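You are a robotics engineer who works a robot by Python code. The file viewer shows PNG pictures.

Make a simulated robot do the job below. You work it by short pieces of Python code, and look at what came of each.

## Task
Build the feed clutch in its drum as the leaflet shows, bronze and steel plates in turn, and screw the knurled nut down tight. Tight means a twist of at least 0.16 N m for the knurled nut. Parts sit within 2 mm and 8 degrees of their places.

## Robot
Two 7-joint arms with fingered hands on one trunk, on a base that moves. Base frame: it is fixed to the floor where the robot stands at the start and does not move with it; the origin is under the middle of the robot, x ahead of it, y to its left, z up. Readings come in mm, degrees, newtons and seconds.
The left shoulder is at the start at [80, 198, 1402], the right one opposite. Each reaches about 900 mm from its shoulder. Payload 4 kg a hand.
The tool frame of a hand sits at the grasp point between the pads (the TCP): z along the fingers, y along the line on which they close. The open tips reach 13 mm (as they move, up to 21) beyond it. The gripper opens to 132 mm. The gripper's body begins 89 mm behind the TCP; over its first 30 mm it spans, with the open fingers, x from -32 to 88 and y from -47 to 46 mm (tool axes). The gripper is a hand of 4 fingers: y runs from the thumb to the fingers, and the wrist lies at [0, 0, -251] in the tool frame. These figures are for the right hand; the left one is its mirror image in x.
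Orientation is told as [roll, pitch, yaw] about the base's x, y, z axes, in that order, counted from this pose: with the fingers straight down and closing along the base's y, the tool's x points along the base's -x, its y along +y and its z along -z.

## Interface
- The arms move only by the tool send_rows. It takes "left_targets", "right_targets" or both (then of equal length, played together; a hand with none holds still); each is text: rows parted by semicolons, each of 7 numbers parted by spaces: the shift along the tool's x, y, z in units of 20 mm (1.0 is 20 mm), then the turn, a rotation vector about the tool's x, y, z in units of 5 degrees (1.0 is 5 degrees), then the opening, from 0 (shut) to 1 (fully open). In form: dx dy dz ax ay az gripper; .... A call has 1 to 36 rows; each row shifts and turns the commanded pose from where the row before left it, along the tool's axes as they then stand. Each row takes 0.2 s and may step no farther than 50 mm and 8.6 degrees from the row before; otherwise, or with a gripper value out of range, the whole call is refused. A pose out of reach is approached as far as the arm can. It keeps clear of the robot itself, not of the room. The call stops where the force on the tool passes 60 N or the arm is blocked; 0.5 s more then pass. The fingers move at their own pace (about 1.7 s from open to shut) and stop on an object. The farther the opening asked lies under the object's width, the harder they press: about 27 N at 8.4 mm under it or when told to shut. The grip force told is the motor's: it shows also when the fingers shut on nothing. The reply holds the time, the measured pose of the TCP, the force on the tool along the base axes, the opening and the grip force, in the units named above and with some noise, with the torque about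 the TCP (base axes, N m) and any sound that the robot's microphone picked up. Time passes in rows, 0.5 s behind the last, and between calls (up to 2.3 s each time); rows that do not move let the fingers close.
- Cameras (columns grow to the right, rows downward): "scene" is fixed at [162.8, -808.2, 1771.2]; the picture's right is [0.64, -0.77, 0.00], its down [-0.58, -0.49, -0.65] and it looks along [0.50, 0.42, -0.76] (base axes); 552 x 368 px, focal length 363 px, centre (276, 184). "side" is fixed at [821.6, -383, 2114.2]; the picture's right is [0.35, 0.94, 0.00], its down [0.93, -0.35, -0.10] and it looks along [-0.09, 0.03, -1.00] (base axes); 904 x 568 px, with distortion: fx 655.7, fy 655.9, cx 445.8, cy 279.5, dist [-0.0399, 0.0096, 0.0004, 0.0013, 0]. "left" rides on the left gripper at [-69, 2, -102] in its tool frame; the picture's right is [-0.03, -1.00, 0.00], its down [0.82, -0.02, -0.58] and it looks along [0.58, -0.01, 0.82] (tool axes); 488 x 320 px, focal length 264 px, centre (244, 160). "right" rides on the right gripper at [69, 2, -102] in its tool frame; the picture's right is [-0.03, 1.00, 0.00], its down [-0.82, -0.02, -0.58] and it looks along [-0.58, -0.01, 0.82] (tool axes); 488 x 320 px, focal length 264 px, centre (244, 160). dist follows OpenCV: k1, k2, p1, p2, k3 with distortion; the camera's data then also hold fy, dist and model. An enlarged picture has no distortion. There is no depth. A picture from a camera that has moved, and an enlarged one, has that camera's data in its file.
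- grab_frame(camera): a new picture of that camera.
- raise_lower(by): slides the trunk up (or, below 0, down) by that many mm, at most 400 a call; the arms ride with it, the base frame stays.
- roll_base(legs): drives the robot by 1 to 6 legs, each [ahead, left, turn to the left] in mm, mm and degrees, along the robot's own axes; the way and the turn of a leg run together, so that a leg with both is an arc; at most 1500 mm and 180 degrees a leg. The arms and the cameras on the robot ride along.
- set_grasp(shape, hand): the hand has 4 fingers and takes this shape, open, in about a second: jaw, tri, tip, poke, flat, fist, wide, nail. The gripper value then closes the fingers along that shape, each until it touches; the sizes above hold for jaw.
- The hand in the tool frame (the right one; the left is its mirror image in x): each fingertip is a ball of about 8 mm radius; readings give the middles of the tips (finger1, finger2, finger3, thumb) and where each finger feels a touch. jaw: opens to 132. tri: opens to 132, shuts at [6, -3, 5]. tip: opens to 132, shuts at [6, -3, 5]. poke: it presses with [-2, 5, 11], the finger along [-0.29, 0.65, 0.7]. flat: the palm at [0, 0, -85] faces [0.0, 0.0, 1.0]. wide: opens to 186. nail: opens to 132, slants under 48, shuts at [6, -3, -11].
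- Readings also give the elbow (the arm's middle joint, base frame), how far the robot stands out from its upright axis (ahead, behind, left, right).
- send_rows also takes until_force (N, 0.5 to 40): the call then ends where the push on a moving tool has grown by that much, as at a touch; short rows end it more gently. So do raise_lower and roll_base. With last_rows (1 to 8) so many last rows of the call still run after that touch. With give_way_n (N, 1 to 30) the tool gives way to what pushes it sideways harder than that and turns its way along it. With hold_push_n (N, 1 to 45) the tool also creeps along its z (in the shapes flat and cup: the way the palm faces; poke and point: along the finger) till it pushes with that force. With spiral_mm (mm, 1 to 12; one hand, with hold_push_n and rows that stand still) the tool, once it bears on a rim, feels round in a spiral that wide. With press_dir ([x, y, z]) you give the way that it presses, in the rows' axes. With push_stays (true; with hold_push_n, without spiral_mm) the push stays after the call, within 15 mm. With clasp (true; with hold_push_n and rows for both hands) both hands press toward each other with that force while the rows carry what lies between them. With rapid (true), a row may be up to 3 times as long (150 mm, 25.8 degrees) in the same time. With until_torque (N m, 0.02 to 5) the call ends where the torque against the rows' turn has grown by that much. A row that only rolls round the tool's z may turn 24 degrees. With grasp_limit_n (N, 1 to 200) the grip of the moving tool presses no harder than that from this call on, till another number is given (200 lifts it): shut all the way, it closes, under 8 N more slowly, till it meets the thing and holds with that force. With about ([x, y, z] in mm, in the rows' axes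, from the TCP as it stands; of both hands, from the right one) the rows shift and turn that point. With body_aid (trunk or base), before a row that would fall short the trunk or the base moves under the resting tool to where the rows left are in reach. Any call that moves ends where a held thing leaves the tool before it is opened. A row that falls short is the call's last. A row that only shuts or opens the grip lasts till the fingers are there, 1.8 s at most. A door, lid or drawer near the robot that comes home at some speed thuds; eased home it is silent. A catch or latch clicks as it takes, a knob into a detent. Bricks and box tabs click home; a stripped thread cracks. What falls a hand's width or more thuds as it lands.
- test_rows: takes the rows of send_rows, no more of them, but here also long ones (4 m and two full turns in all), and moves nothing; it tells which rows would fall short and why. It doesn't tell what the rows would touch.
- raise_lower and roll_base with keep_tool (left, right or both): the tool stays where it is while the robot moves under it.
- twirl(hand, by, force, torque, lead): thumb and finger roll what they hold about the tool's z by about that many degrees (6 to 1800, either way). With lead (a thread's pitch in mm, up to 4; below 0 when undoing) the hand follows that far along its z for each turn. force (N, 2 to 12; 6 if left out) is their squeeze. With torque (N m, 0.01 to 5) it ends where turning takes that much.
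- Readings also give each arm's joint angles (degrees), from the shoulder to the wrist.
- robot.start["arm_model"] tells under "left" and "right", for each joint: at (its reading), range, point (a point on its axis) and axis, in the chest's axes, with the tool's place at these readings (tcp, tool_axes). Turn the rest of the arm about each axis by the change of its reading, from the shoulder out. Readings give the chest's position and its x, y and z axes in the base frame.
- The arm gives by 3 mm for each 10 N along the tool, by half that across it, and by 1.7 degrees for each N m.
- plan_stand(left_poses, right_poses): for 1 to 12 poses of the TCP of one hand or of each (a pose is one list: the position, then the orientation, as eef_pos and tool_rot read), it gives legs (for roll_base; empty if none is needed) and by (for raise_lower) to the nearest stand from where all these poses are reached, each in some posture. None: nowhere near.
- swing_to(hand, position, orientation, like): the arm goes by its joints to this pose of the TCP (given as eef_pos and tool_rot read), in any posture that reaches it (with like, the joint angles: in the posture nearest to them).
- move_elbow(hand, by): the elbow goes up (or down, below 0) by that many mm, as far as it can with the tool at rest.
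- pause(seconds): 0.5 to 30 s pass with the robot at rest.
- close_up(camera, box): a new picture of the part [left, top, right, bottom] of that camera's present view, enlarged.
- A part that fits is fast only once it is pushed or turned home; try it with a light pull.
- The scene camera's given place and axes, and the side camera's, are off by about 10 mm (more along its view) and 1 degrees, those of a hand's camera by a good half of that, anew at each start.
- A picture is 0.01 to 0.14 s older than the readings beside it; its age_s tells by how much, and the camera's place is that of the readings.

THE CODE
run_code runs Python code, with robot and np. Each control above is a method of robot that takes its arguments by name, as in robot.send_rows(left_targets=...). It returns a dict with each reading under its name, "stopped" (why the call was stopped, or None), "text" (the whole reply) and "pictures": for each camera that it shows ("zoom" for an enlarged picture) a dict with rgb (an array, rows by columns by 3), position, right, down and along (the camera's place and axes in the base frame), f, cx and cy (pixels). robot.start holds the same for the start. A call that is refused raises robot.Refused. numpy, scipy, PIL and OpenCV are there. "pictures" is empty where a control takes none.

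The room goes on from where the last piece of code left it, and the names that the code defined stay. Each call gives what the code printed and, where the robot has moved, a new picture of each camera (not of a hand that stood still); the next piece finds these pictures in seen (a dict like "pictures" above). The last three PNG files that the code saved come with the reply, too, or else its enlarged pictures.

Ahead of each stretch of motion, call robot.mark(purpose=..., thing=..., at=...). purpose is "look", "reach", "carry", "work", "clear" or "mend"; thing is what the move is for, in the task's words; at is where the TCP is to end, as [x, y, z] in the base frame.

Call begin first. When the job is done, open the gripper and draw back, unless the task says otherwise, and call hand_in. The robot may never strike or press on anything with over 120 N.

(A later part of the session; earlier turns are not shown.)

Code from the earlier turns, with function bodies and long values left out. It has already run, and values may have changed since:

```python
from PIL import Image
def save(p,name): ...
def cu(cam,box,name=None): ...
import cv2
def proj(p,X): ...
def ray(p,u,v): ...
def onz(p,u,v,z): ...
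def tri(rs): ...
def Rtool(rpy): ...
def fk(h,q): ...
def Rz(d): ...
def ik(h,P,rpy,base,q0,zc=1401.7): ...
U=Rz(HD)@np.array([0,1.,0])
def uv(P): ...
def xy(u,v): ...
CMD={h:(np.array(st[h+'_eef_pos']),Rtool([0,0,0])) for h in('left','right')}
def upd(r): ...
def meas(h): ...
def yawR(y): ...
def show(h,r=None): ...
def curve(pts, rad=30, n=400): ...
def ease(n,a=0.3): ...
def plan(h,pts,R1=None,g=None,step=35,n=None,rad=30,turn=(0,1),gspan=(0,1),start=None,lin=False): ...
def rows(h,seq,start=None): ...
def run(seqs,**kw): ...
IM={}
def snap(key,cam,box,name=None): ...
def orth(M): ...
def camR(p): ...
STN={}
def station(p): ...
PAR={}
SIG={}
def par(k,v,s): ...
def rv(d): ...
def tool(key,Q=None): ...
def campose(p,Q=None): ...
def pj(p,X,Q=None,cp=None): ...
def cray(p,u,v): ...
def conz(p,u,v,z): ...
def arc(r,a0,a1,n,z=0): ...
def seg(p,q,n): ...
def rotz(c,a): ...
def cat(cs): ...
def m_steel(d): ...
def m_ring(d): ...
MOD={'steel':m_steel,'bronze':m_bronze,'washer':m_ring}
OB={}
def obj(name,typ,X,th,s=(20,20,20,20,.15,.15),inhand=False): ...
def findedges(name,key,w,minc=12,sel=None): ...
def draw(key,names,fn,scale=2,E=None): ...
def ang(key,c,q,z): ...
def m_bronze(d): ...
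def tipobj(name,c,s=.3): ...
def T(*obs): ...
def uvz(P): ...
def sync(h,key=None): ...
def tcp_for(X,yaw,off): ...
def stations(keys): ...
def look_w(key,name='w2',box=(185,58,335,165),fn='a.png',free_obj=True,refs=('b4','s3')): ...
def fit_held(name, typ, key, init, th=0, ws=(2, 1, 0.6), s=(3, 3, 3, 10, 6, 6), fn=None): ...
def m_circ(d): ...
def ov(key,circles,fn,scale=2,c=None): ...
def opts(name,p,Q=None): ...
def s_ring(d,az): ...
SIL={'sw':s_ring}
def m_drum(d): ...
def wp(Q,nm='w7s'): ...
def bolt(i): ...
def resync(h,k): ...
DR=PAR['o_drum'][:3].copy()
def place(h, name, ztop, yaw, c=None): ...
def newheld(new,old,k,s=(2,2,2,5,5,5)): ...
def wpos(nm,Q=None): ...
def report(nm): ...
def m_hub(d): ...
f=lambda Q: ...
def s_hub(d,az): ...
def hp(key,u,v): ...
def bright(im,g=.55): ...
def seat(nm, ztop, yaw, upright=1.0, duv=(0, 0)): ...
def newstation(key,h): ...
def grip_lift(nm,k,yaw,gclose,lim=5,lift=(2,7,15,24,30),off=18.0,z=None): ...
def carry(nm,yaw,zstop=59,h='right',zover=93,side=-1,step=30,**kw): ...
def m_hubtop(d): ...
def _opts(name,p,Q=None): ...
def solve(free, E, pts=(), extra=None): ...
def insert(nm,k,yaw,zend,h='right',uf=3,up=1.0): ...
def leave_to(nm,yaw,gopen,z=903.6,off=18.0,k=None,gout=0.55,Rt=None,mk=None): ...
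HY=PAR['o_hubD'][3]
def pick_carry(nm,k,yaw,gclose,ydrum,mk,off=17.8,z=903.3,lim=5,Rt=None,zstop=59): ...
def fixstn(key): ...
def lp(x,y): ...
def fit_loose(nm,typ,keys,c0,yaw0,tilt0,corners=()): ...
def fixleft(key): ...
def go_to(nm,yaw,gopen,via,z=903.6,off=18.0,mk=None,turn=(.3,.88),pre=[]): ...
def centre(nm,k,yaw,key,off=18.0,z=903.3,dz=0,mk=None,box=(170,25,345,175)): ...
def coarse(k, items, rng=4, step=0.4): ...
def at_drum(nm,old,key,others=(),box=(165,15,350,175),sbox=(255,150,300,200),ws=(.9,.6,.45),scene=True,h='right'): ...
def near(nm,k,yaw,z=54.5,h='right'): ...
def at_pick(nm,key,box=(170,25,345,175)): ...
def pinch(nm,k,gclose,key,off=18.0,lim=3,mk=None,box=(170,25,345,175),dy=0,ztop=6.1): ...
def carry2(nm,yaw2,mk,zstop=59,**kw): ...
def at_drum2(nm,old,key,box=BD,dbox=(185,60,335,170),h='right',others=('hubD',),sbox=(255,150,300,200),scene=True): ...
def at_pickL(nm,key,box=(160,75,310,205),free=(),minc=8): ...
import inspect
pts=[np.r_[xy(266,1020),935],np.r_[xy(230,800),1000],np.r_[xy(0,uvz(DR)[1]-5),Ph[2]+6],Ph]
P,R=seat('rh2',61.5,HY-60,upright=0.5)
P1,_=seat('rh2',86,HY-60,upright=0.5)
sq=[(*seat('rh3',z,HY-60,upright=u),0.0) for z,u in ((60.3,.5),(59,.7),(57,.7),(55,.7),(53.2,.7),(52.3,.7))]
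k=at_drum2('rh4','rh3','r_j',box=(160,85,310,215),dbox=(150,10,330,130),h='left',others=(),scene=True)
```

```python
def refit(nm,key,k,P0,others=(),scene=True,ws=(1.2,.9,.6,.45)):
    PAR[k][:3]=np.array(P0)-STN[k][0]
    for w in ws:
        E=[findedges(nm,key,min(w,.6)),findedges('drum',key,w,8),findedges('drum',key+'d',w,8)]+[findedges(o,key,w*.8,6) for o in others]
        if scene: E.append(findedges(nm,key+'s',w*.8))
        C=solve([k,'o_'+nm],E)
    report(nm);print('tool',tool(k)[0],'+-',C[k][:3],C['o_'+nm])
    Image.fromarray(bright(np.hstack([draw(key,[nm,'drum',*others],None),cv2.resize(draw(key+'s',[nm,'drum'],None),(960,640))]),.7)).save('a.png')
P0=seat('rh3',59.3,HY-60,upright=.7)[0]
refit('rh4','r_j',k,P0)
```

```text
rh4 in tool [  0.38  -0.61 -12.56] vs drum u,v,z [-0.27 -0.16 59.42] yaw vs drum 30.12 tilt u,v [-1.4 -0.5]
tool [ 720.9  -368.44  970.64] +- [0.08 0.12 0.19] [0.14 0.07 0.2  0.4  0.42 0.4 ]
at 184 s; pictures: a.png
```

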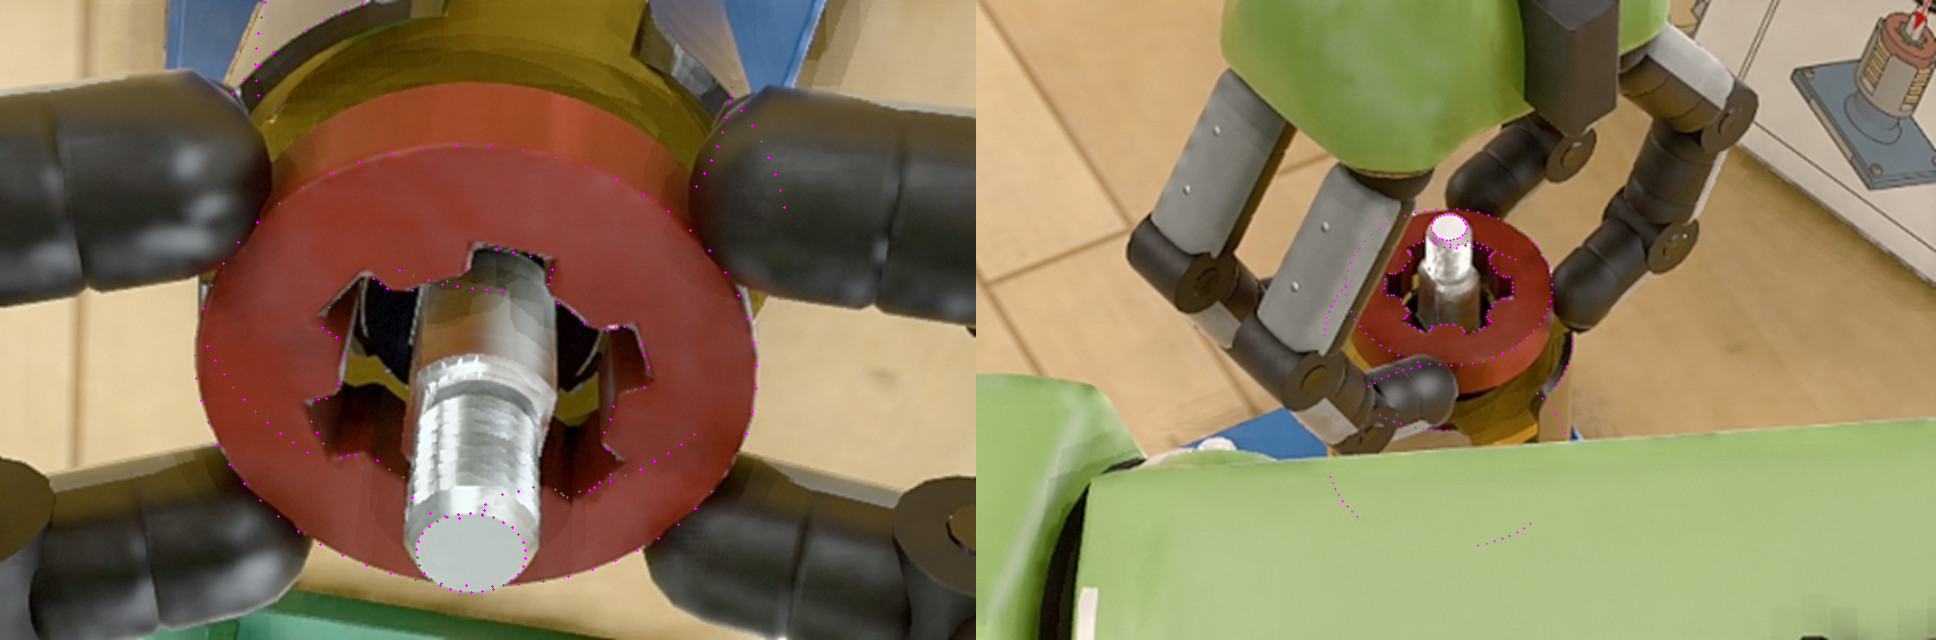

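```python
print(PAR['d_red'],PAR.get('d_hub2'),PAR.get('d_steel'),OB['hubD'])
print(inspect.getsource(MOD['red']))
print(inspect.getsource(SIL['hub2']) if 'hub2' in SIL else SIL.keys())
old=PAR['o_hubD'].copy()
for w in(.8,.5,.4):
    E=[findedges('hubD','r_hd',w,5)];C=solve(['o_hubD'],E)
print(old,PAR['o_hubD'],C,len(E[0]['idx']))
im=draw('r_hd',['hubD'],None);Image.fromarray(bright(im,.5)).save('a.png')
new=PAR['o_hubD'].copy();PAR['o_hubD'][:]=old
snap('r_k','left',(200,120,270,180));Image.fromarray(bright(cv2.resize(np.asarray(IM['r_k']['rgb']).astype(np.uint8),None,fx=2,fy=2,interpolation=cv2.INTER_CUBIC),.5)).save('b.png')
snap('r_ks','scene',(265,163,295,183));Image.fromarray(bright(cv2.resize(np.asarray(IM['r_ks']['rgb']).astype(np.uint8),None,fx=2,fy=2,interpolation=cv2.INTER_CUBIC),.5)).save('c.png')
```

```text
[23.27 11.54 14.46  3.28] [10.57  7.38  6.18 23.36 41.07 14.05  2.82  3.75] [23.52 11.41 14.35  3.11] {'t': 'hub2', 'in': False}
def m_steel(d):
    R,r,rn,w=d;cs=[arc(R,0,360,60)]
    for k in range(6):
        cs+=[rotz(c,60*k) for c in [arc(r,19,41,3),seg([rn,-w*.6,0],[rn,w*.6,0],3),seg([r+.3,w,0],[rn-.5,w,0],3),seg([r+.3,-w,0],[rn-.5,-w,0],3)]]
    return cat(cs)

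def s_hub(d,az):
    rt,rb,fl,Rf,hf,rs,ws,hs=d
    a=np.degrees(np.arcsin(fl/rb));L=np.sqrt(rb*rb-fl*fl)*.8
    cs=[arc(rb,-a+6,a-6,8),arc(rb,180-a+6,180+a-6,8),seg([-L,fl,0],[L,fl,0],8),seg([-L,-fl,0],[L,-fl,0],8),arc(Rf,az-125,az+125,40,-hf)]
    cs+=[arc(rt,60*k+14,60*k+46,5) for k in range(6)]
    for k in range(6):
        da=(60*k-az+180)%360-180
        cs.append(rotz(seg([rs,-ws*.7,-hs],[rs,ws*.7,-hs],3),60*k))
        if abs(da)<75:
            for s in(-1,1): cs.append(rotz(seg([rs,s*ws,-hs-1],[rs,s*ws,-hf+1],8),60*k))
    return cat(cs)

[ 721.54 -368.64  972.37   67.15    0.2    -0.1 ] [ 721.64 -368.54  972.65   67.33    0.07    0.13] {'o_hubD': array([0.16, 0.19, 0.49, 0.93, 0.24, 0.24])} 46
at 184 s; pictures: a.png, b.png, c.png
```

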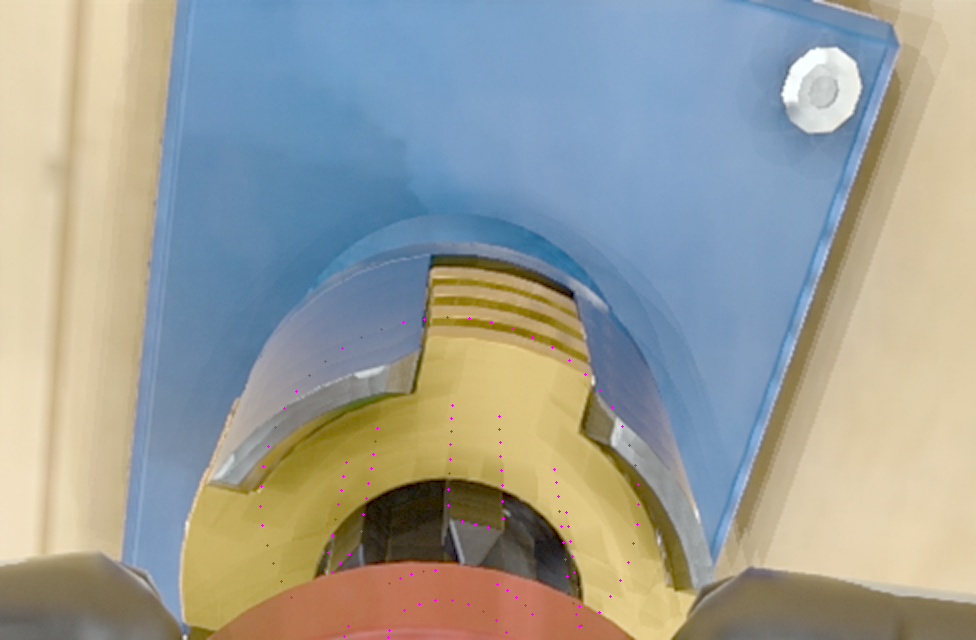

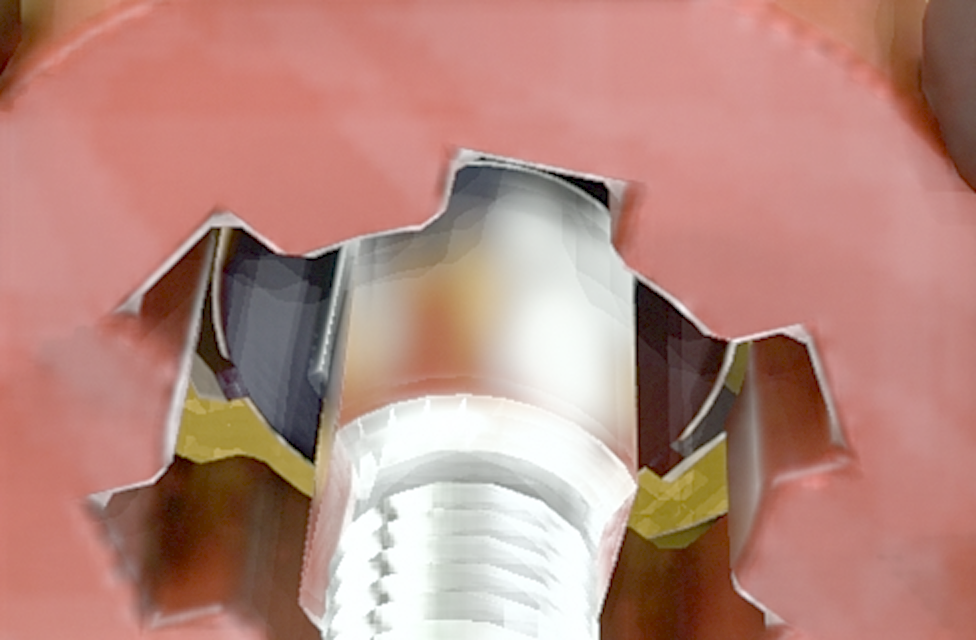

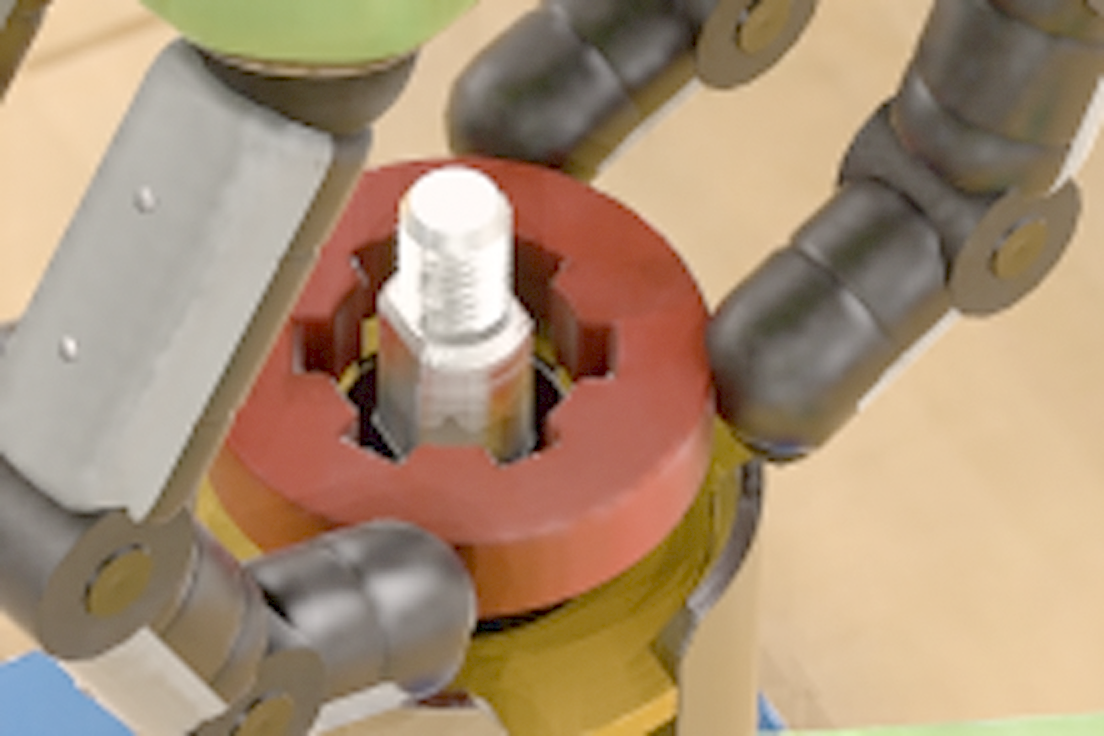

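```python
resync('left',k)
sq=[(*seat('rh4',z,HY-60,upright=u,duv=(0.15,0)),0.0) for z,u in ((59.4,.7),(58.6,.8),(57.5,.8),(56,.8),(54.5,.8),(53.2,.8),(52.4,.8))]
r=run({'left':sq},until_force=4)
def at_drum3(nm,old,key,P0,box=(160,85,310,215),dbox=(150,10,330,130),scene=True,others=()):
    snap(key,'left',box);k=newstation(key,'left');snap(key+'s','scene',(255,150,300,200));snap(key+'d','left',dbox)
    SIG[k][:3]=1.5
    newheld(nm,old,k,(2,2,2,4,5,5))
    for w in(2,1.2,.7):
        E=[findedges(nm,key,w)];solve(['o_'+nm],E)
    refit(nm,key,k,P0,others,scene)
    return k
P0=CMD['left'][0] if not r['stopped'] else np.r_[sq[-1][0][:2],CMD['left'][0][2]-1.5]
k=at_drum3('rh5','rh4','r_l',P0)
```

```text
left t 185.4 stop None pos [719.2, -369.1, 965.1] rot [0.6, 1.4, 78.7] F [0.7, -1.0, -0.6] M [0.02, -0.01, 0.01] w 31.9 g 5.5
   tips [[-18.4, 22.9, -11.3], [18.3, 23.2, -10.8], [17.8, -24.3, -10.9], [-19.7, -24.7, -12.4]] q [-47.9, -4.1, 40.7, 76.9, 121.4, 147.7, -0.4] {'left_touch': [[-13.8, 18.4, -5.8], [14.5, 17.8, -7.3], [14.5, -19.6, -6.2], [-14.3, -20.5, -6.8]]}
   err [-1.8 -0.8  1.5]
rh5 in tool [  0.23  -0.82 -12.29] vs drum u,v,z [ 0.41 -0.15 53.06] yaw vs drum 29.96 tilt u,v [0.6 0.4]
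tool [ 720.78 -367.99  964.56] +- [0.1  0.14 0.23] [0.16 0.07 0.22 0.39 0.42 0.44]
at 185 s; pictures: scene, left, side, a.png
```

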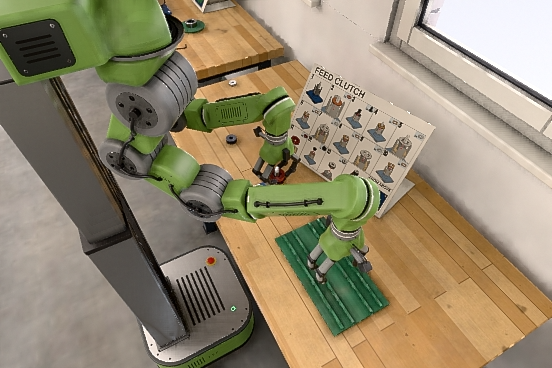

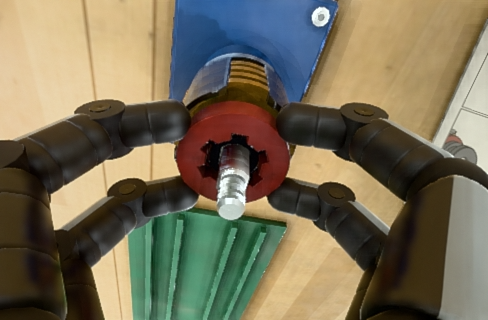

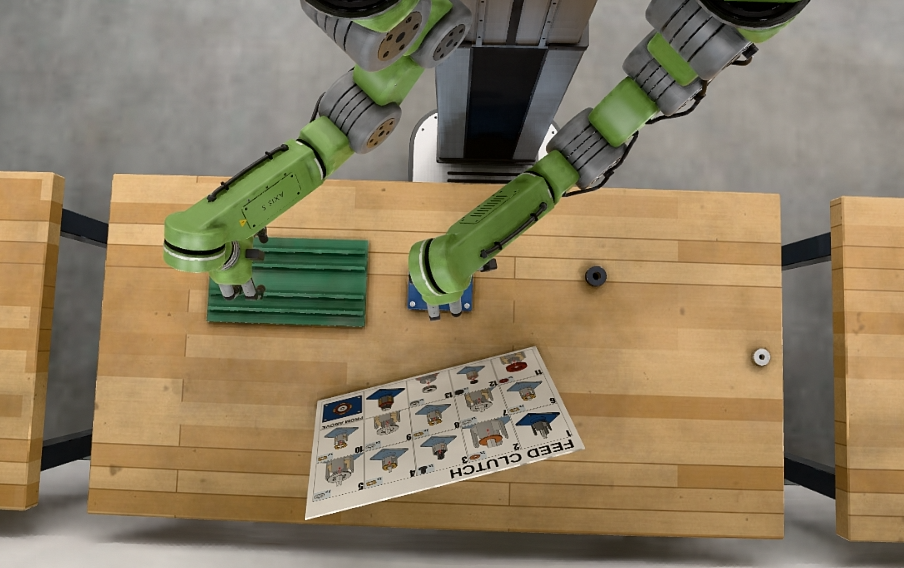

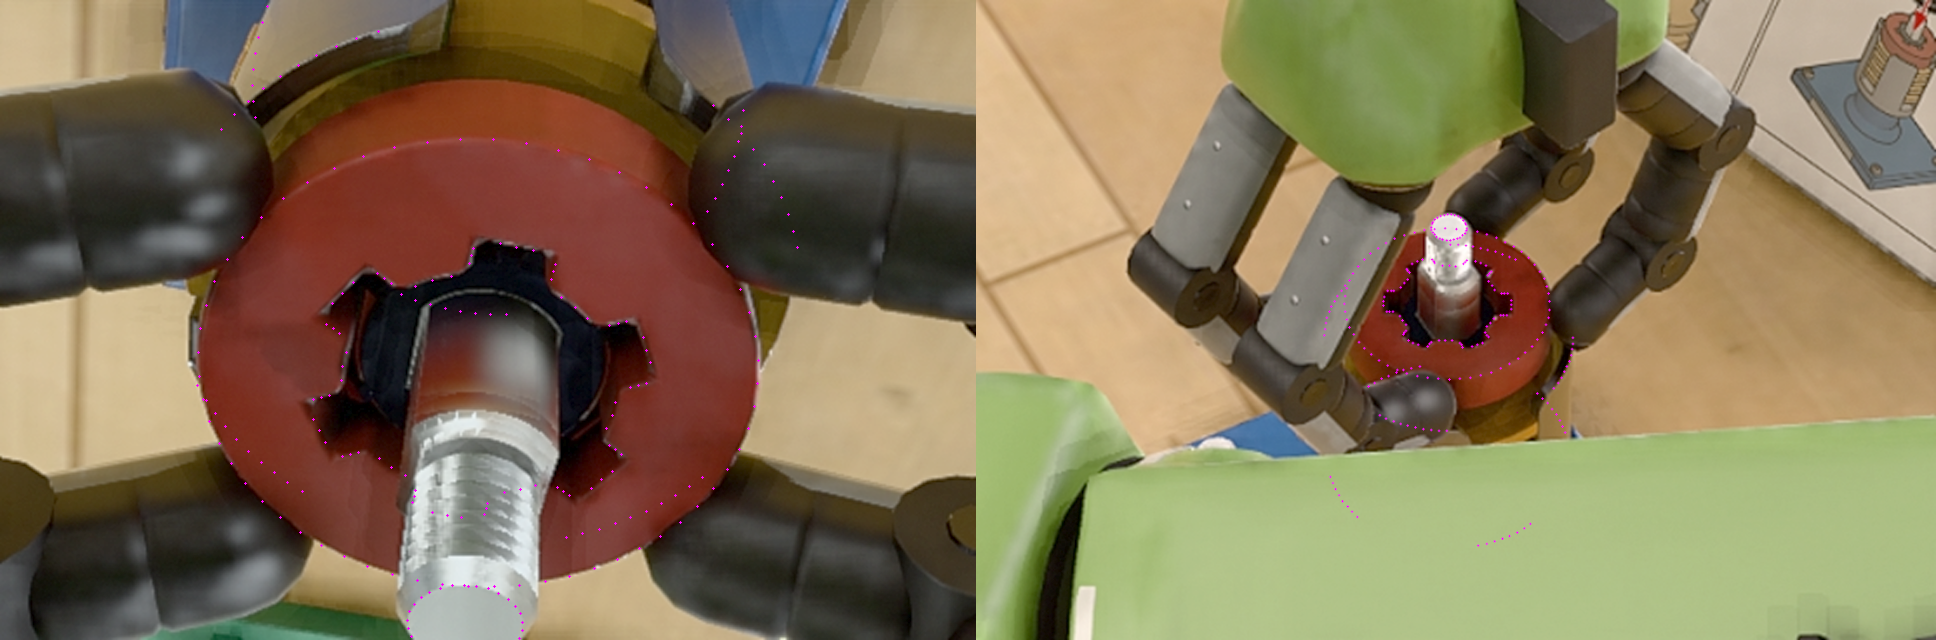

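```python
resync('left',k)
P,R=CMD['left']
robot.mark(purpose='clear',thing='red pressure plate',at=list(P))
r=run({'left':[(P,R,0.33)]})
snap('r_m','left',(160,70,310,215),'a.png');snap('r_ms','scene',(255,150,300,200),'b.png')
```

```text
left t 187.6 stop None pos [719.5, -368.0, 965.9] rot [0.5, 1.4, 78.7] F [0.3, 0.4, 1.2] M [0.02, -0.01, 0.01] w 42.8 g 0.0
   tips [[-18.0, 29.6, -10.4], [17.9, 30.0, -11.2], [18.2, -29.3, -11.1], [-18.4, -28.7, -11.8]] q [-47.8, -4.1, 40.7, 76.9, 121.4, 147.6, -0.3] {'left_touch': [None, None, None, [-16.0, -23.7, -2.7]]}
   err [-1.3 -0.   1.3]
at 188 s; pictures: scene, left, side, a.png, b.png
```

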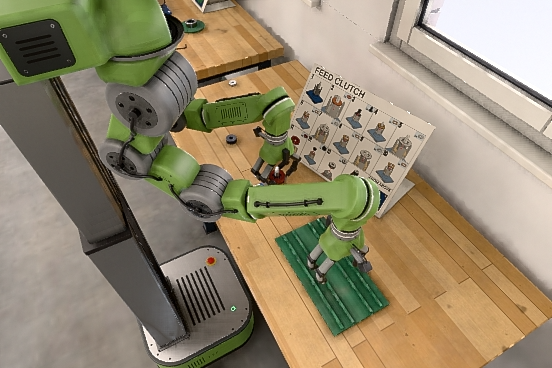

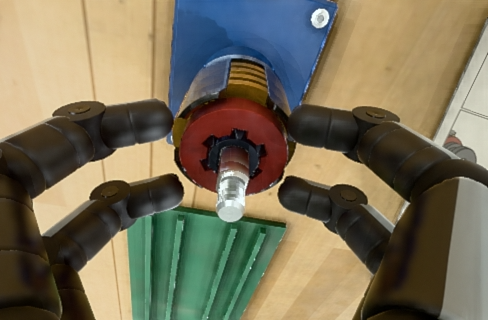

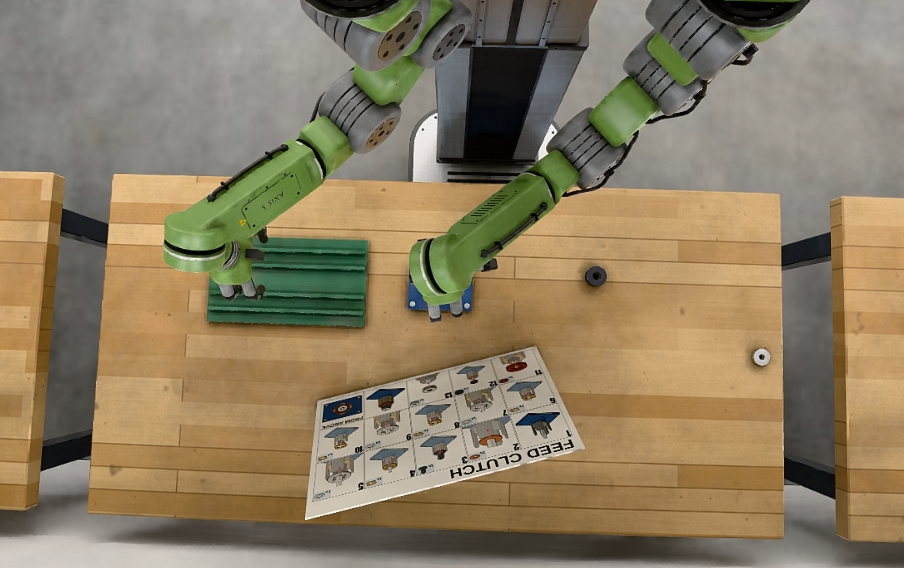

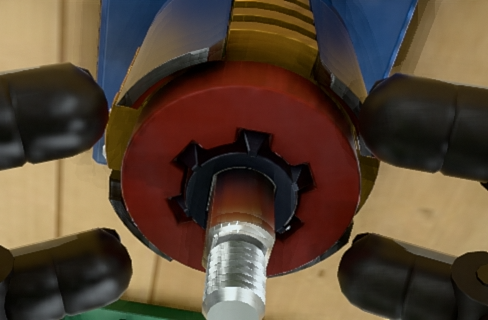

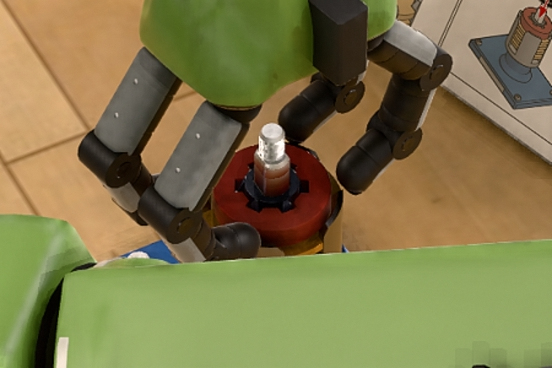

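```python
k=newstation('r_m','left');SIG[k][:3]=1.5
for w in(.9,.6,.45):
    E=[findedges('drum','r_m',w,8)];solve([k],E)
fit_loose('redD','red',['r_m','r_ms'],DR+[0,0,46],HY,(0,0))
Image.fromarray(bright(draw('r_m',['redD','drum'],None),.6)).save('a.png')
snap('lf','side',(400,345,545,400),'b.png')
snap('sp0','scene',(220,128,244,148));snap('sp1','side',(578,262,614,290))
A=cv2.resize(np.asarray(IM['sp0']['rgb']).astype(np.uint8),(768,640),interpolation=cv2.INTER_CUBIC);B=cv2.resize(np.asarray(IM['sp1']['rgb']).astype(np.uint8),(823,640),interpolation=cv2.INTER_CUBIC)
Image.fromarray(bright(np.hstack([A,B]),.6)).save('c.png')
```

```text
redD [-0.1 -0.2 46.7] yaw 90.8 tilt u,v [-0.05 -0.19]
at 188 s; pictures: a.png, b.png, c.png
```

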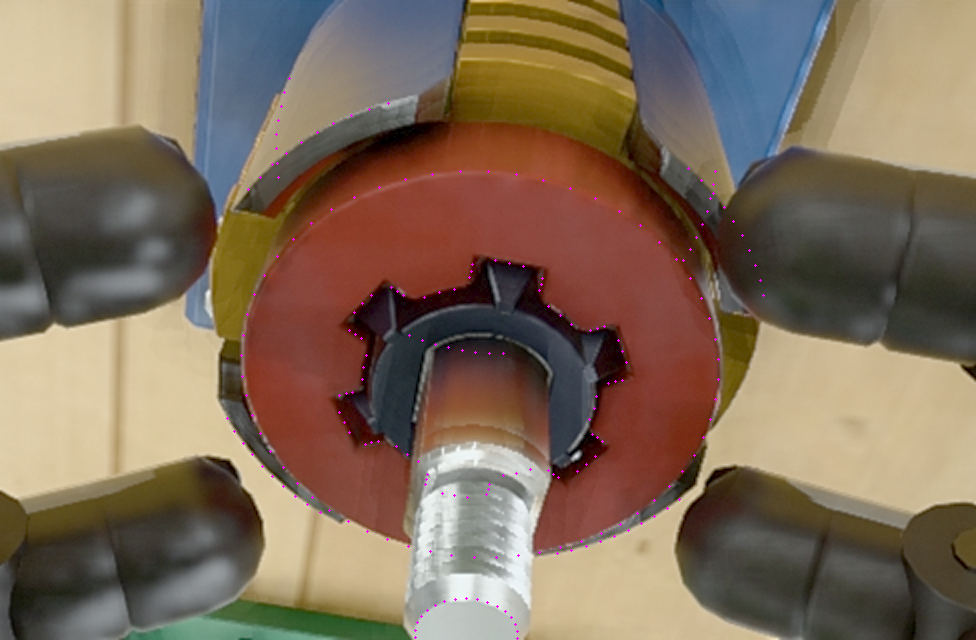

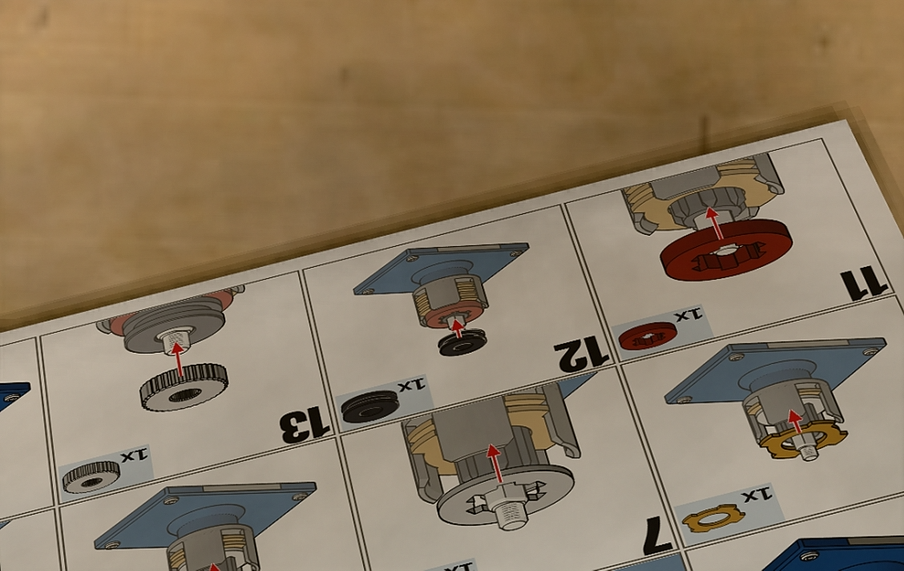

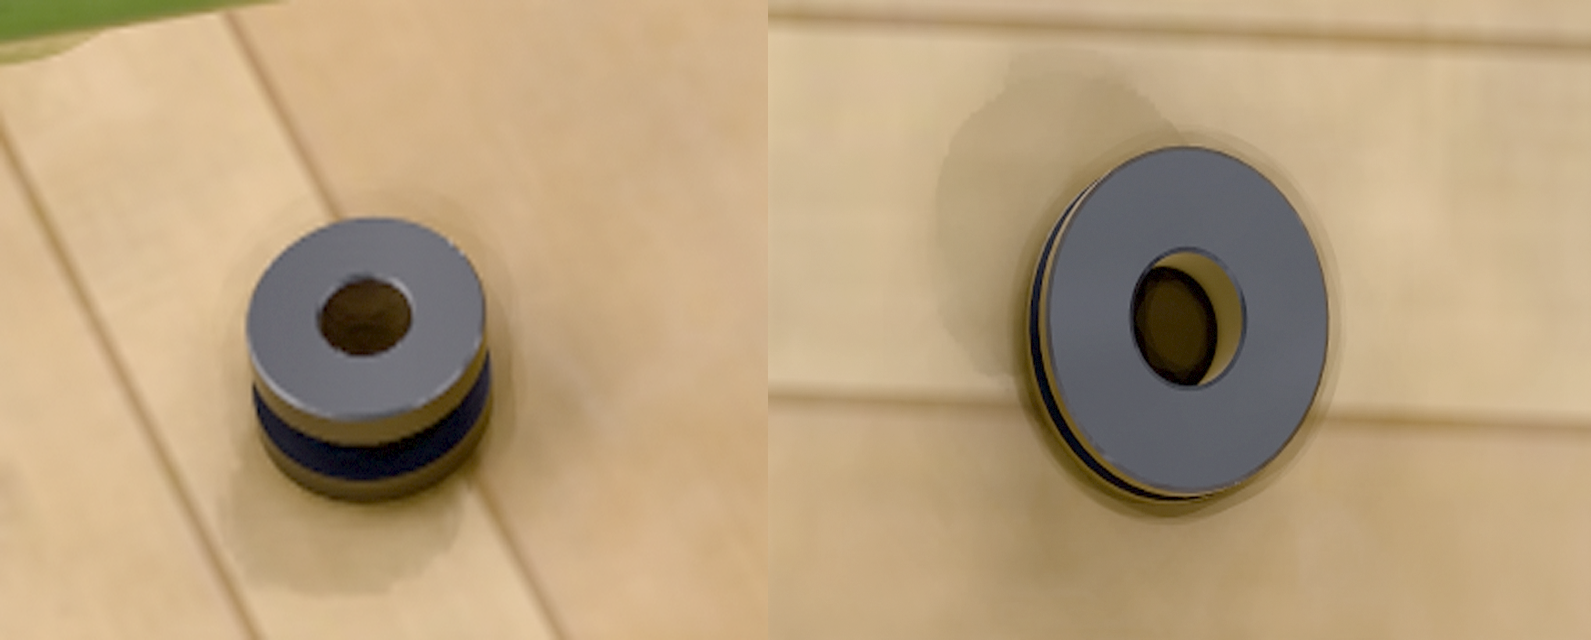

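```python
snap('lf1','side',(462,378,486,390));Image.fromarray(cv2.resize(np.asarray(IM['lf1']['rgb']).astype(np.uint8)[::-1,::-1],None,fx=1.4,fy=1.4,interpolation=cv2.INTER_CUBIC)).save('a.png')
snap('lf2','scene',(296,140,350,184));Image.fromarray(cv2.resize(np.asarray(IM['lf2']['rgb']).astype(np.uint8),None,fx=2,fy=2,interpolation=cv2.INTER_CUBIC)).save('b.png')
snap('lf3','left',(400,0,488,200));Image.fromarray(cv2.resize(np.asarray(IM['lf3']['rgb']).astype(np.uint8),None,fx=2,fy=2,interpolation=cv2.INTER_CUBIC)).save('c.png')
```

```text
at 188 s; pictures: a.png, b.png, c.png
```

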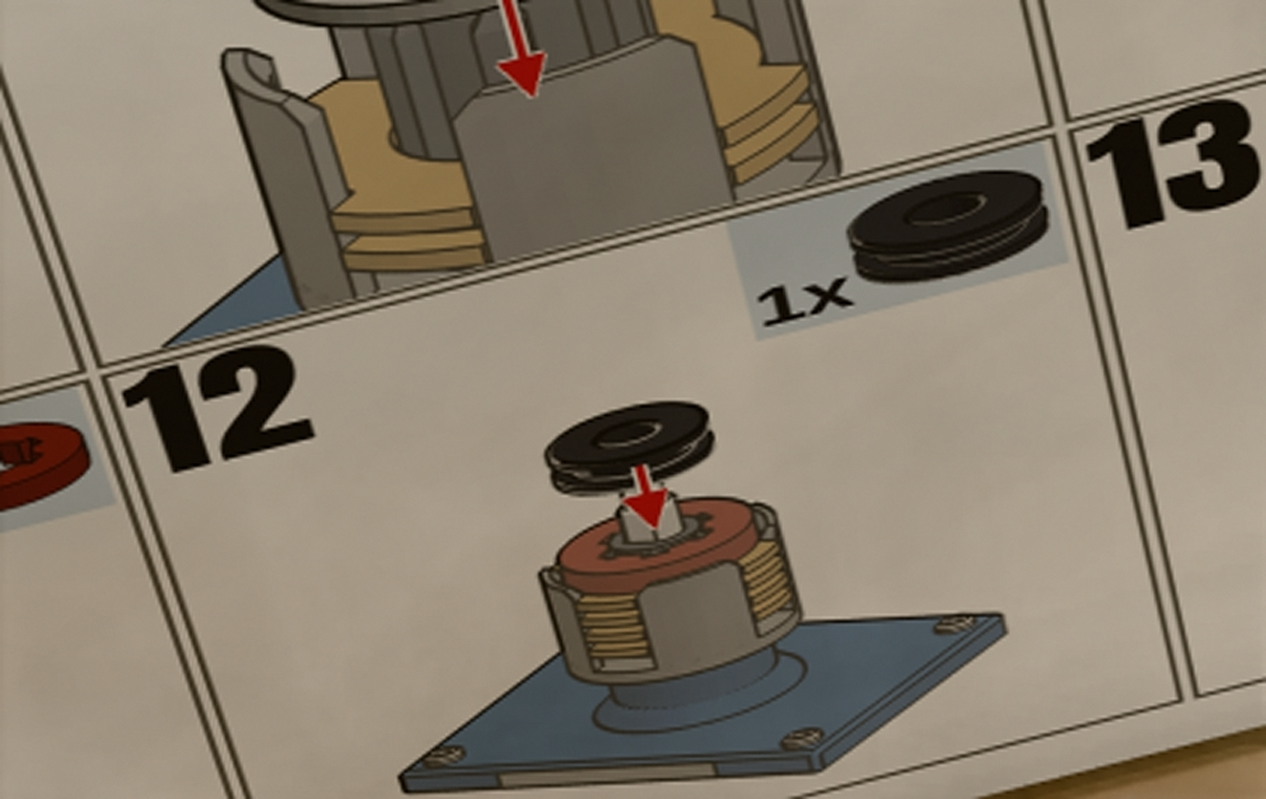

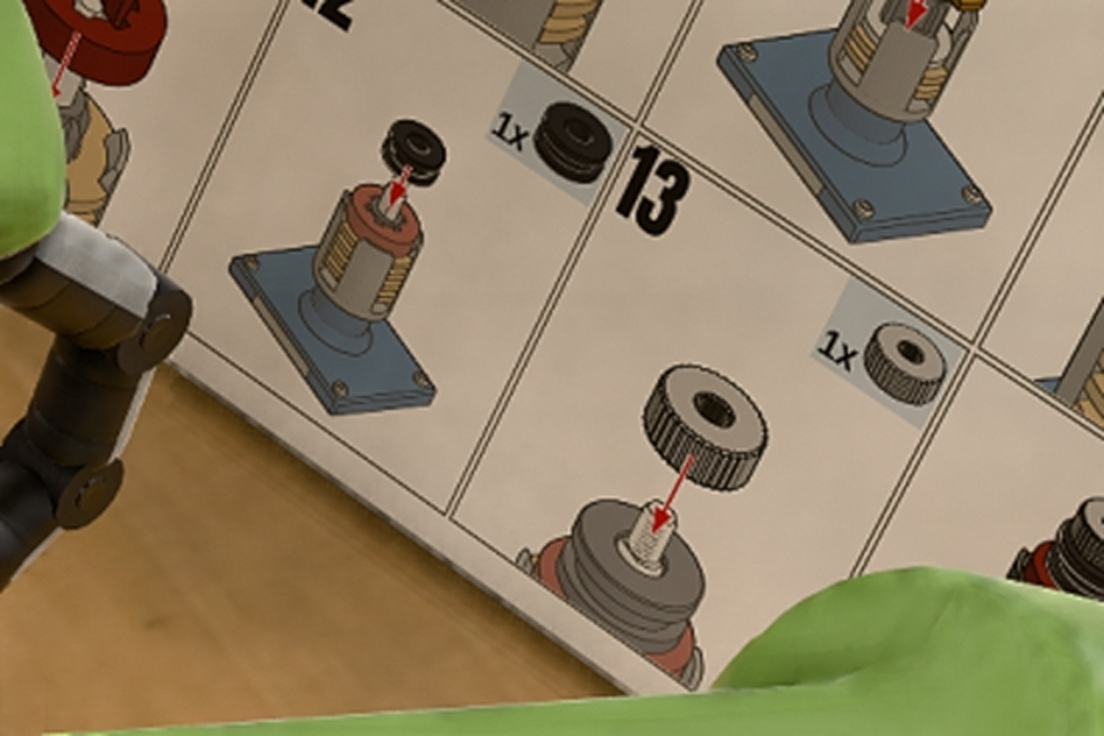

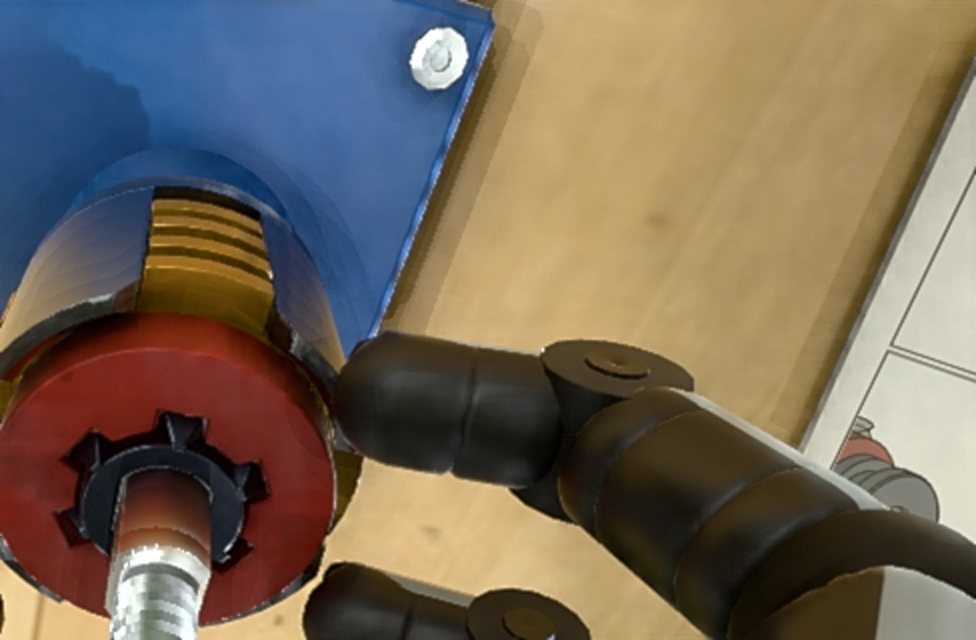

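```python
print(PAR['d_washer'],SIG['d_washer'])
snap('nt0','scene',(222,74,242,92));snap('nt1','side',(746,344,778,370))
A=cv2.resize(np.asarray(IM['nt0']['rgb']).astype(np.uint8),None,fx=1.6,fy=1.6,interpolation=cv2.INTER_CUBIC);B=np.asarray(IM['nt1']['rgb']).astype(np.uint8)
h=min(A.shape[0],B.shape[0]);Image.fromarray(np.hstack([A[:h],B[:h]])).save('c.png')
```

```text
[18.96  7.23] [1. 1.]
at 188 s; pictures: c.png
```

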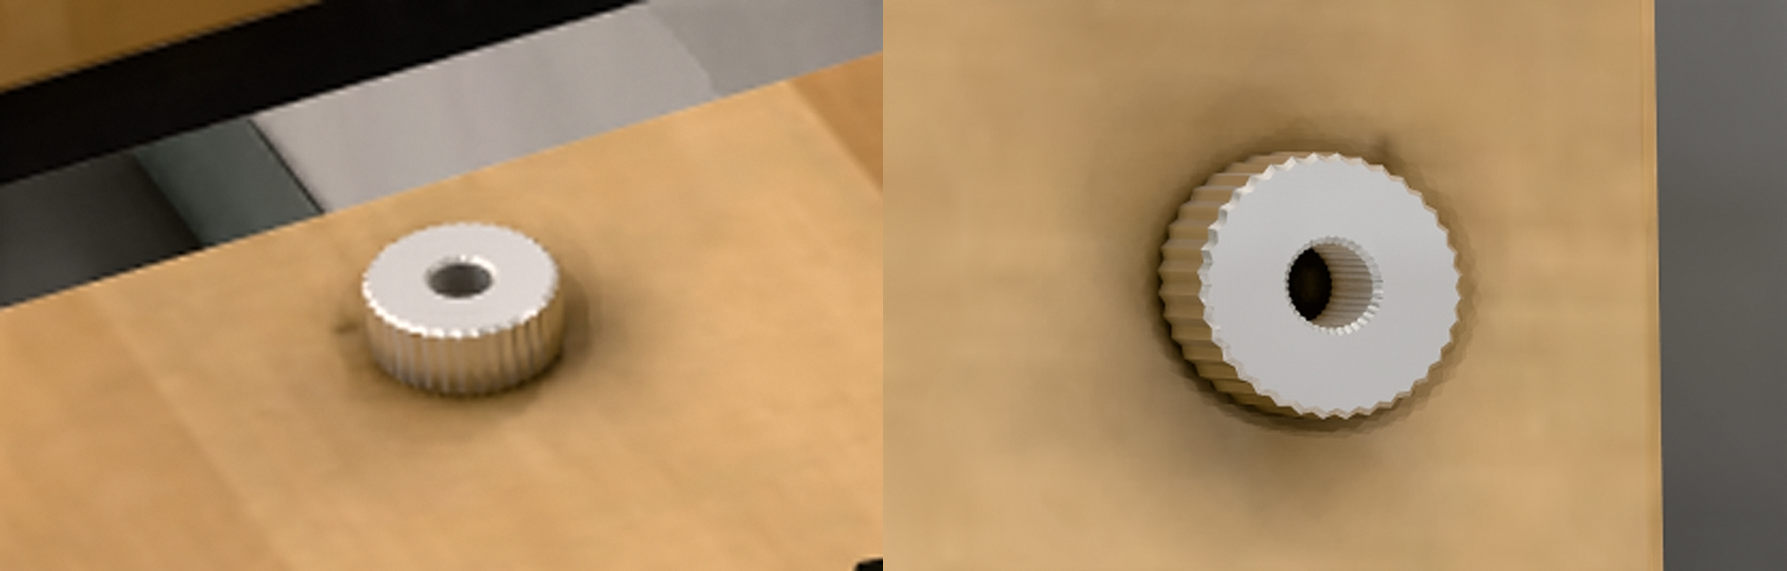

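```python
MOD['spring']=MOD['washer'];par('d_spring',[18.9,7.4],[1,1])
MOD['nut']=MOD['washer'];par('d_nut',[16.5,5.2],[1,1])
obj('spring','spring',(810.4,-89.2,892.7),0,(4,4,3,.01,.1,.1))
obj('nut','nut',(1061.1,142.4,889.8),0,(4,4,3,.01,.1,.1))
for nm,ks in(('spring',['sp0','sp1']),('nut',['nt0','nt1'])):
    for w in(1.8,1.2,.8,.5):
        E=[findedges(nm,b,w,6) for b in ks];C=solve(['o_'+nm,'d_'+nm],E)
    print(nm,PAR['o_'+nm],PAR['d_'+nm],C)
ims=[draw(b,[nm],None,1) for nm,b in(('spring','sp0'),('spring','sp1'),('nut','nt0'),('nut','nt1'))]
ims=[cv2.resize(i,(int(i.shape[1]*480/i.shape[0]),480)) for i in ims]
Image.fromarray(np.hstack(ims[:2])).save('a.png');Image.fromarray(np.hstack(ims[2:])).save('b.png')
```

```text
spring [810.29 -89.42 892.67   0.    -0.01   0.01] [18.97  7.32] {'o_spring': array([0.06, 0.08, 0.13, 0.01, 0.1 , 0.1 ]), 'd_spring': array([0.05, 0.06])}
nut [1061.35  142.7   888.89    0.      0.01    0.  ] [15.63  5.06] {'o_nut': array([0.08, 0.1 , 0.13, 0.01, 0.1 , 0.1 ]), 'd_nut': array([0.06, 0.06])}
at 188 s; pictures: a.png, b.png
```

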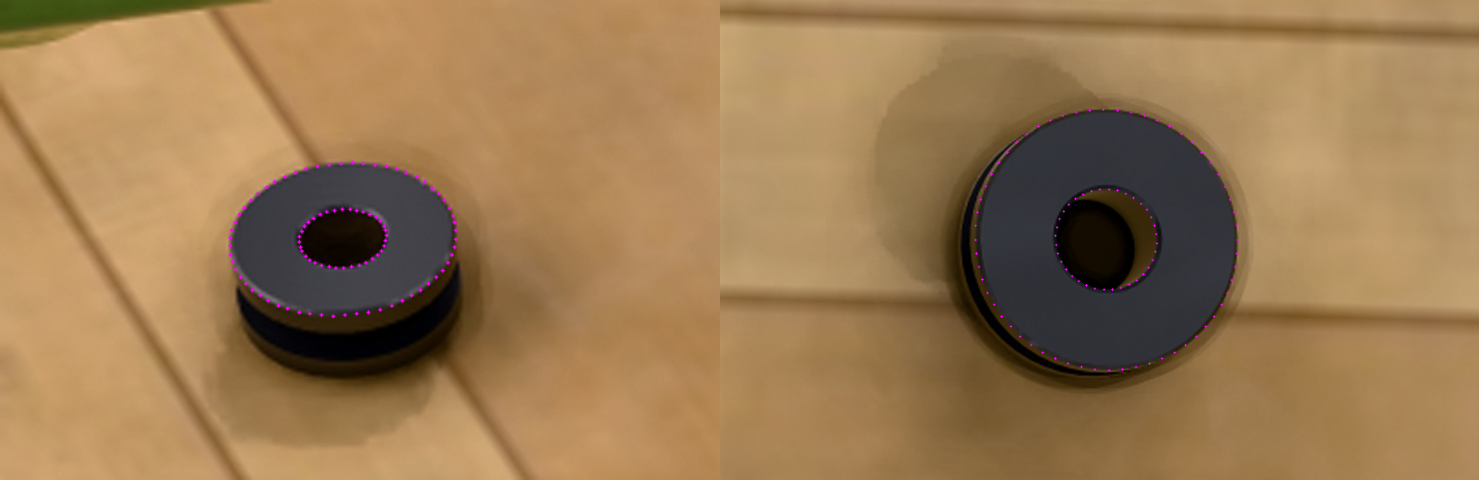

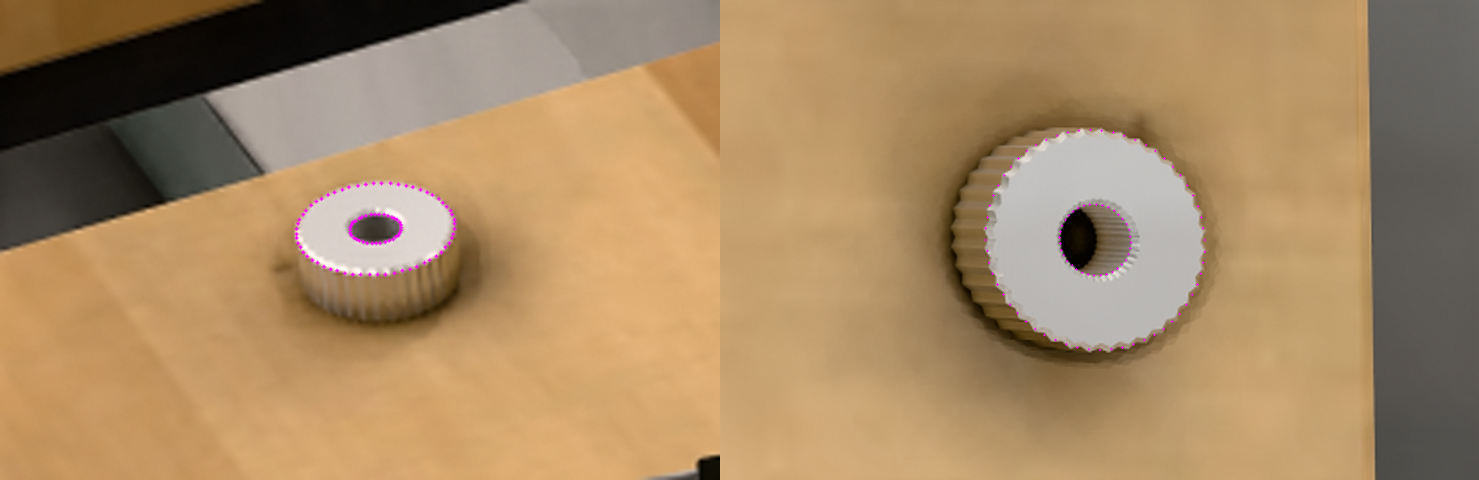

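```python
resync('left',k)
P,R=CMD['left'];S=PAR['o_spring'][:3]
Pe=np.r_[S[:2],899.]
pts=[P+[0,0,40],np.r_[S[:2]-40*U,965],Pe]
sq=plan('left',pts,yawR(70),g=0.29,step=45,rad=45,turn=(.2,.8),gspan=(.4,.7))
print(len(sq),robot.test_rows(left_targets=rows('left',sq))['text'])
print([np.round(uvz(s[0])).tolist() for s in sq])
robot.mark(purpose='reach',thing='spring',at=list(Pe))
r=run({'left':sq})
k=at_pickL('spring','s_a',box=(170,70,300,190),minc=5)
```

```text
Traceback (most recent call last):
  File "code113", line 4, in <module>
    pts=[P+[0,0,40],np.r_[S[:2]-40*U,965],Pe]
                          ~~~~~^~~~~
ValueError: operands could not be broadcast together with shapes (2,) (3,)
at 188 s; pictures: none, as the robot has not moved
```

```python
pts=[P+[0,0,40],np.r_[S[:2]-40*U[:2],965],Pe]
sq=plan('left',pts,yawR(70),g=0.29,step=45,rad=45,turn=(.2,.8),gspan=(.4,.7))
t=robot.test_rows(left_targets=rows('left',sq))['text'];print(len(sq),t)
print([np.round(uvz(s[0])).tolist() for s in sq])
assert 'every row is in reach' in t
robot.mark(purpose='reach',thing='spring',at=list(Pe))
r=run({'left':sq})
k=at_pickL('spring','s_a',box=(170,70,300,190),minc=5)
```

```text
11 every row is in reach
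left fingertips at the last pose, as now bent (base frame): [[788.0, -65.0, 908.0], [776.0, -99.0, 908.0], [831.0, -119.0, 909.0], [843.0, -86.0, 908.0]]
[[-66.0, 806.0, 974.0], [-56.0, 806.0, 994.0], [-22.0, 802.0, 997.0], [20.0, 799.0, 991.0], [62.0, 795.0, 984.0], [104.0, 791.0, 978.0], [146.0, 787.0, 971.0], [184.0, 784.0, 954.0], [208.0, 784.0, 927.0], [220.0, 784.0, 907.0], [225.0, 784.0, 899.0]]
left t 190.2 stop None pos [809.3, -92.4, 896.7] rot [0.2, 0.5, 70.0] F [0.5, -0.2, 0.6] M [0.01, 0.02, 0.0] w 37.6 g 0.1
   tips [[-17.9, 27.0, -10.5], [18.1, 27.5, -11.3], [18.1, -26.6, -10.2], [-19.3, -27.0, -9.6]] q [-4.7, -38.2, 44.0, 98.2, 132.6, 131.3, -40.8] {}
   err [-1.  -3.  -2.3]
coarse 0.4 0.4
spring in tool [-1.49  0.19  3.79] yaw rel -69.98 tool-cmd [-0.31 -1.45 -2.53] [0.11 0.19 0.34]
at 190 s; pictures: scene, left, side, a.png
```

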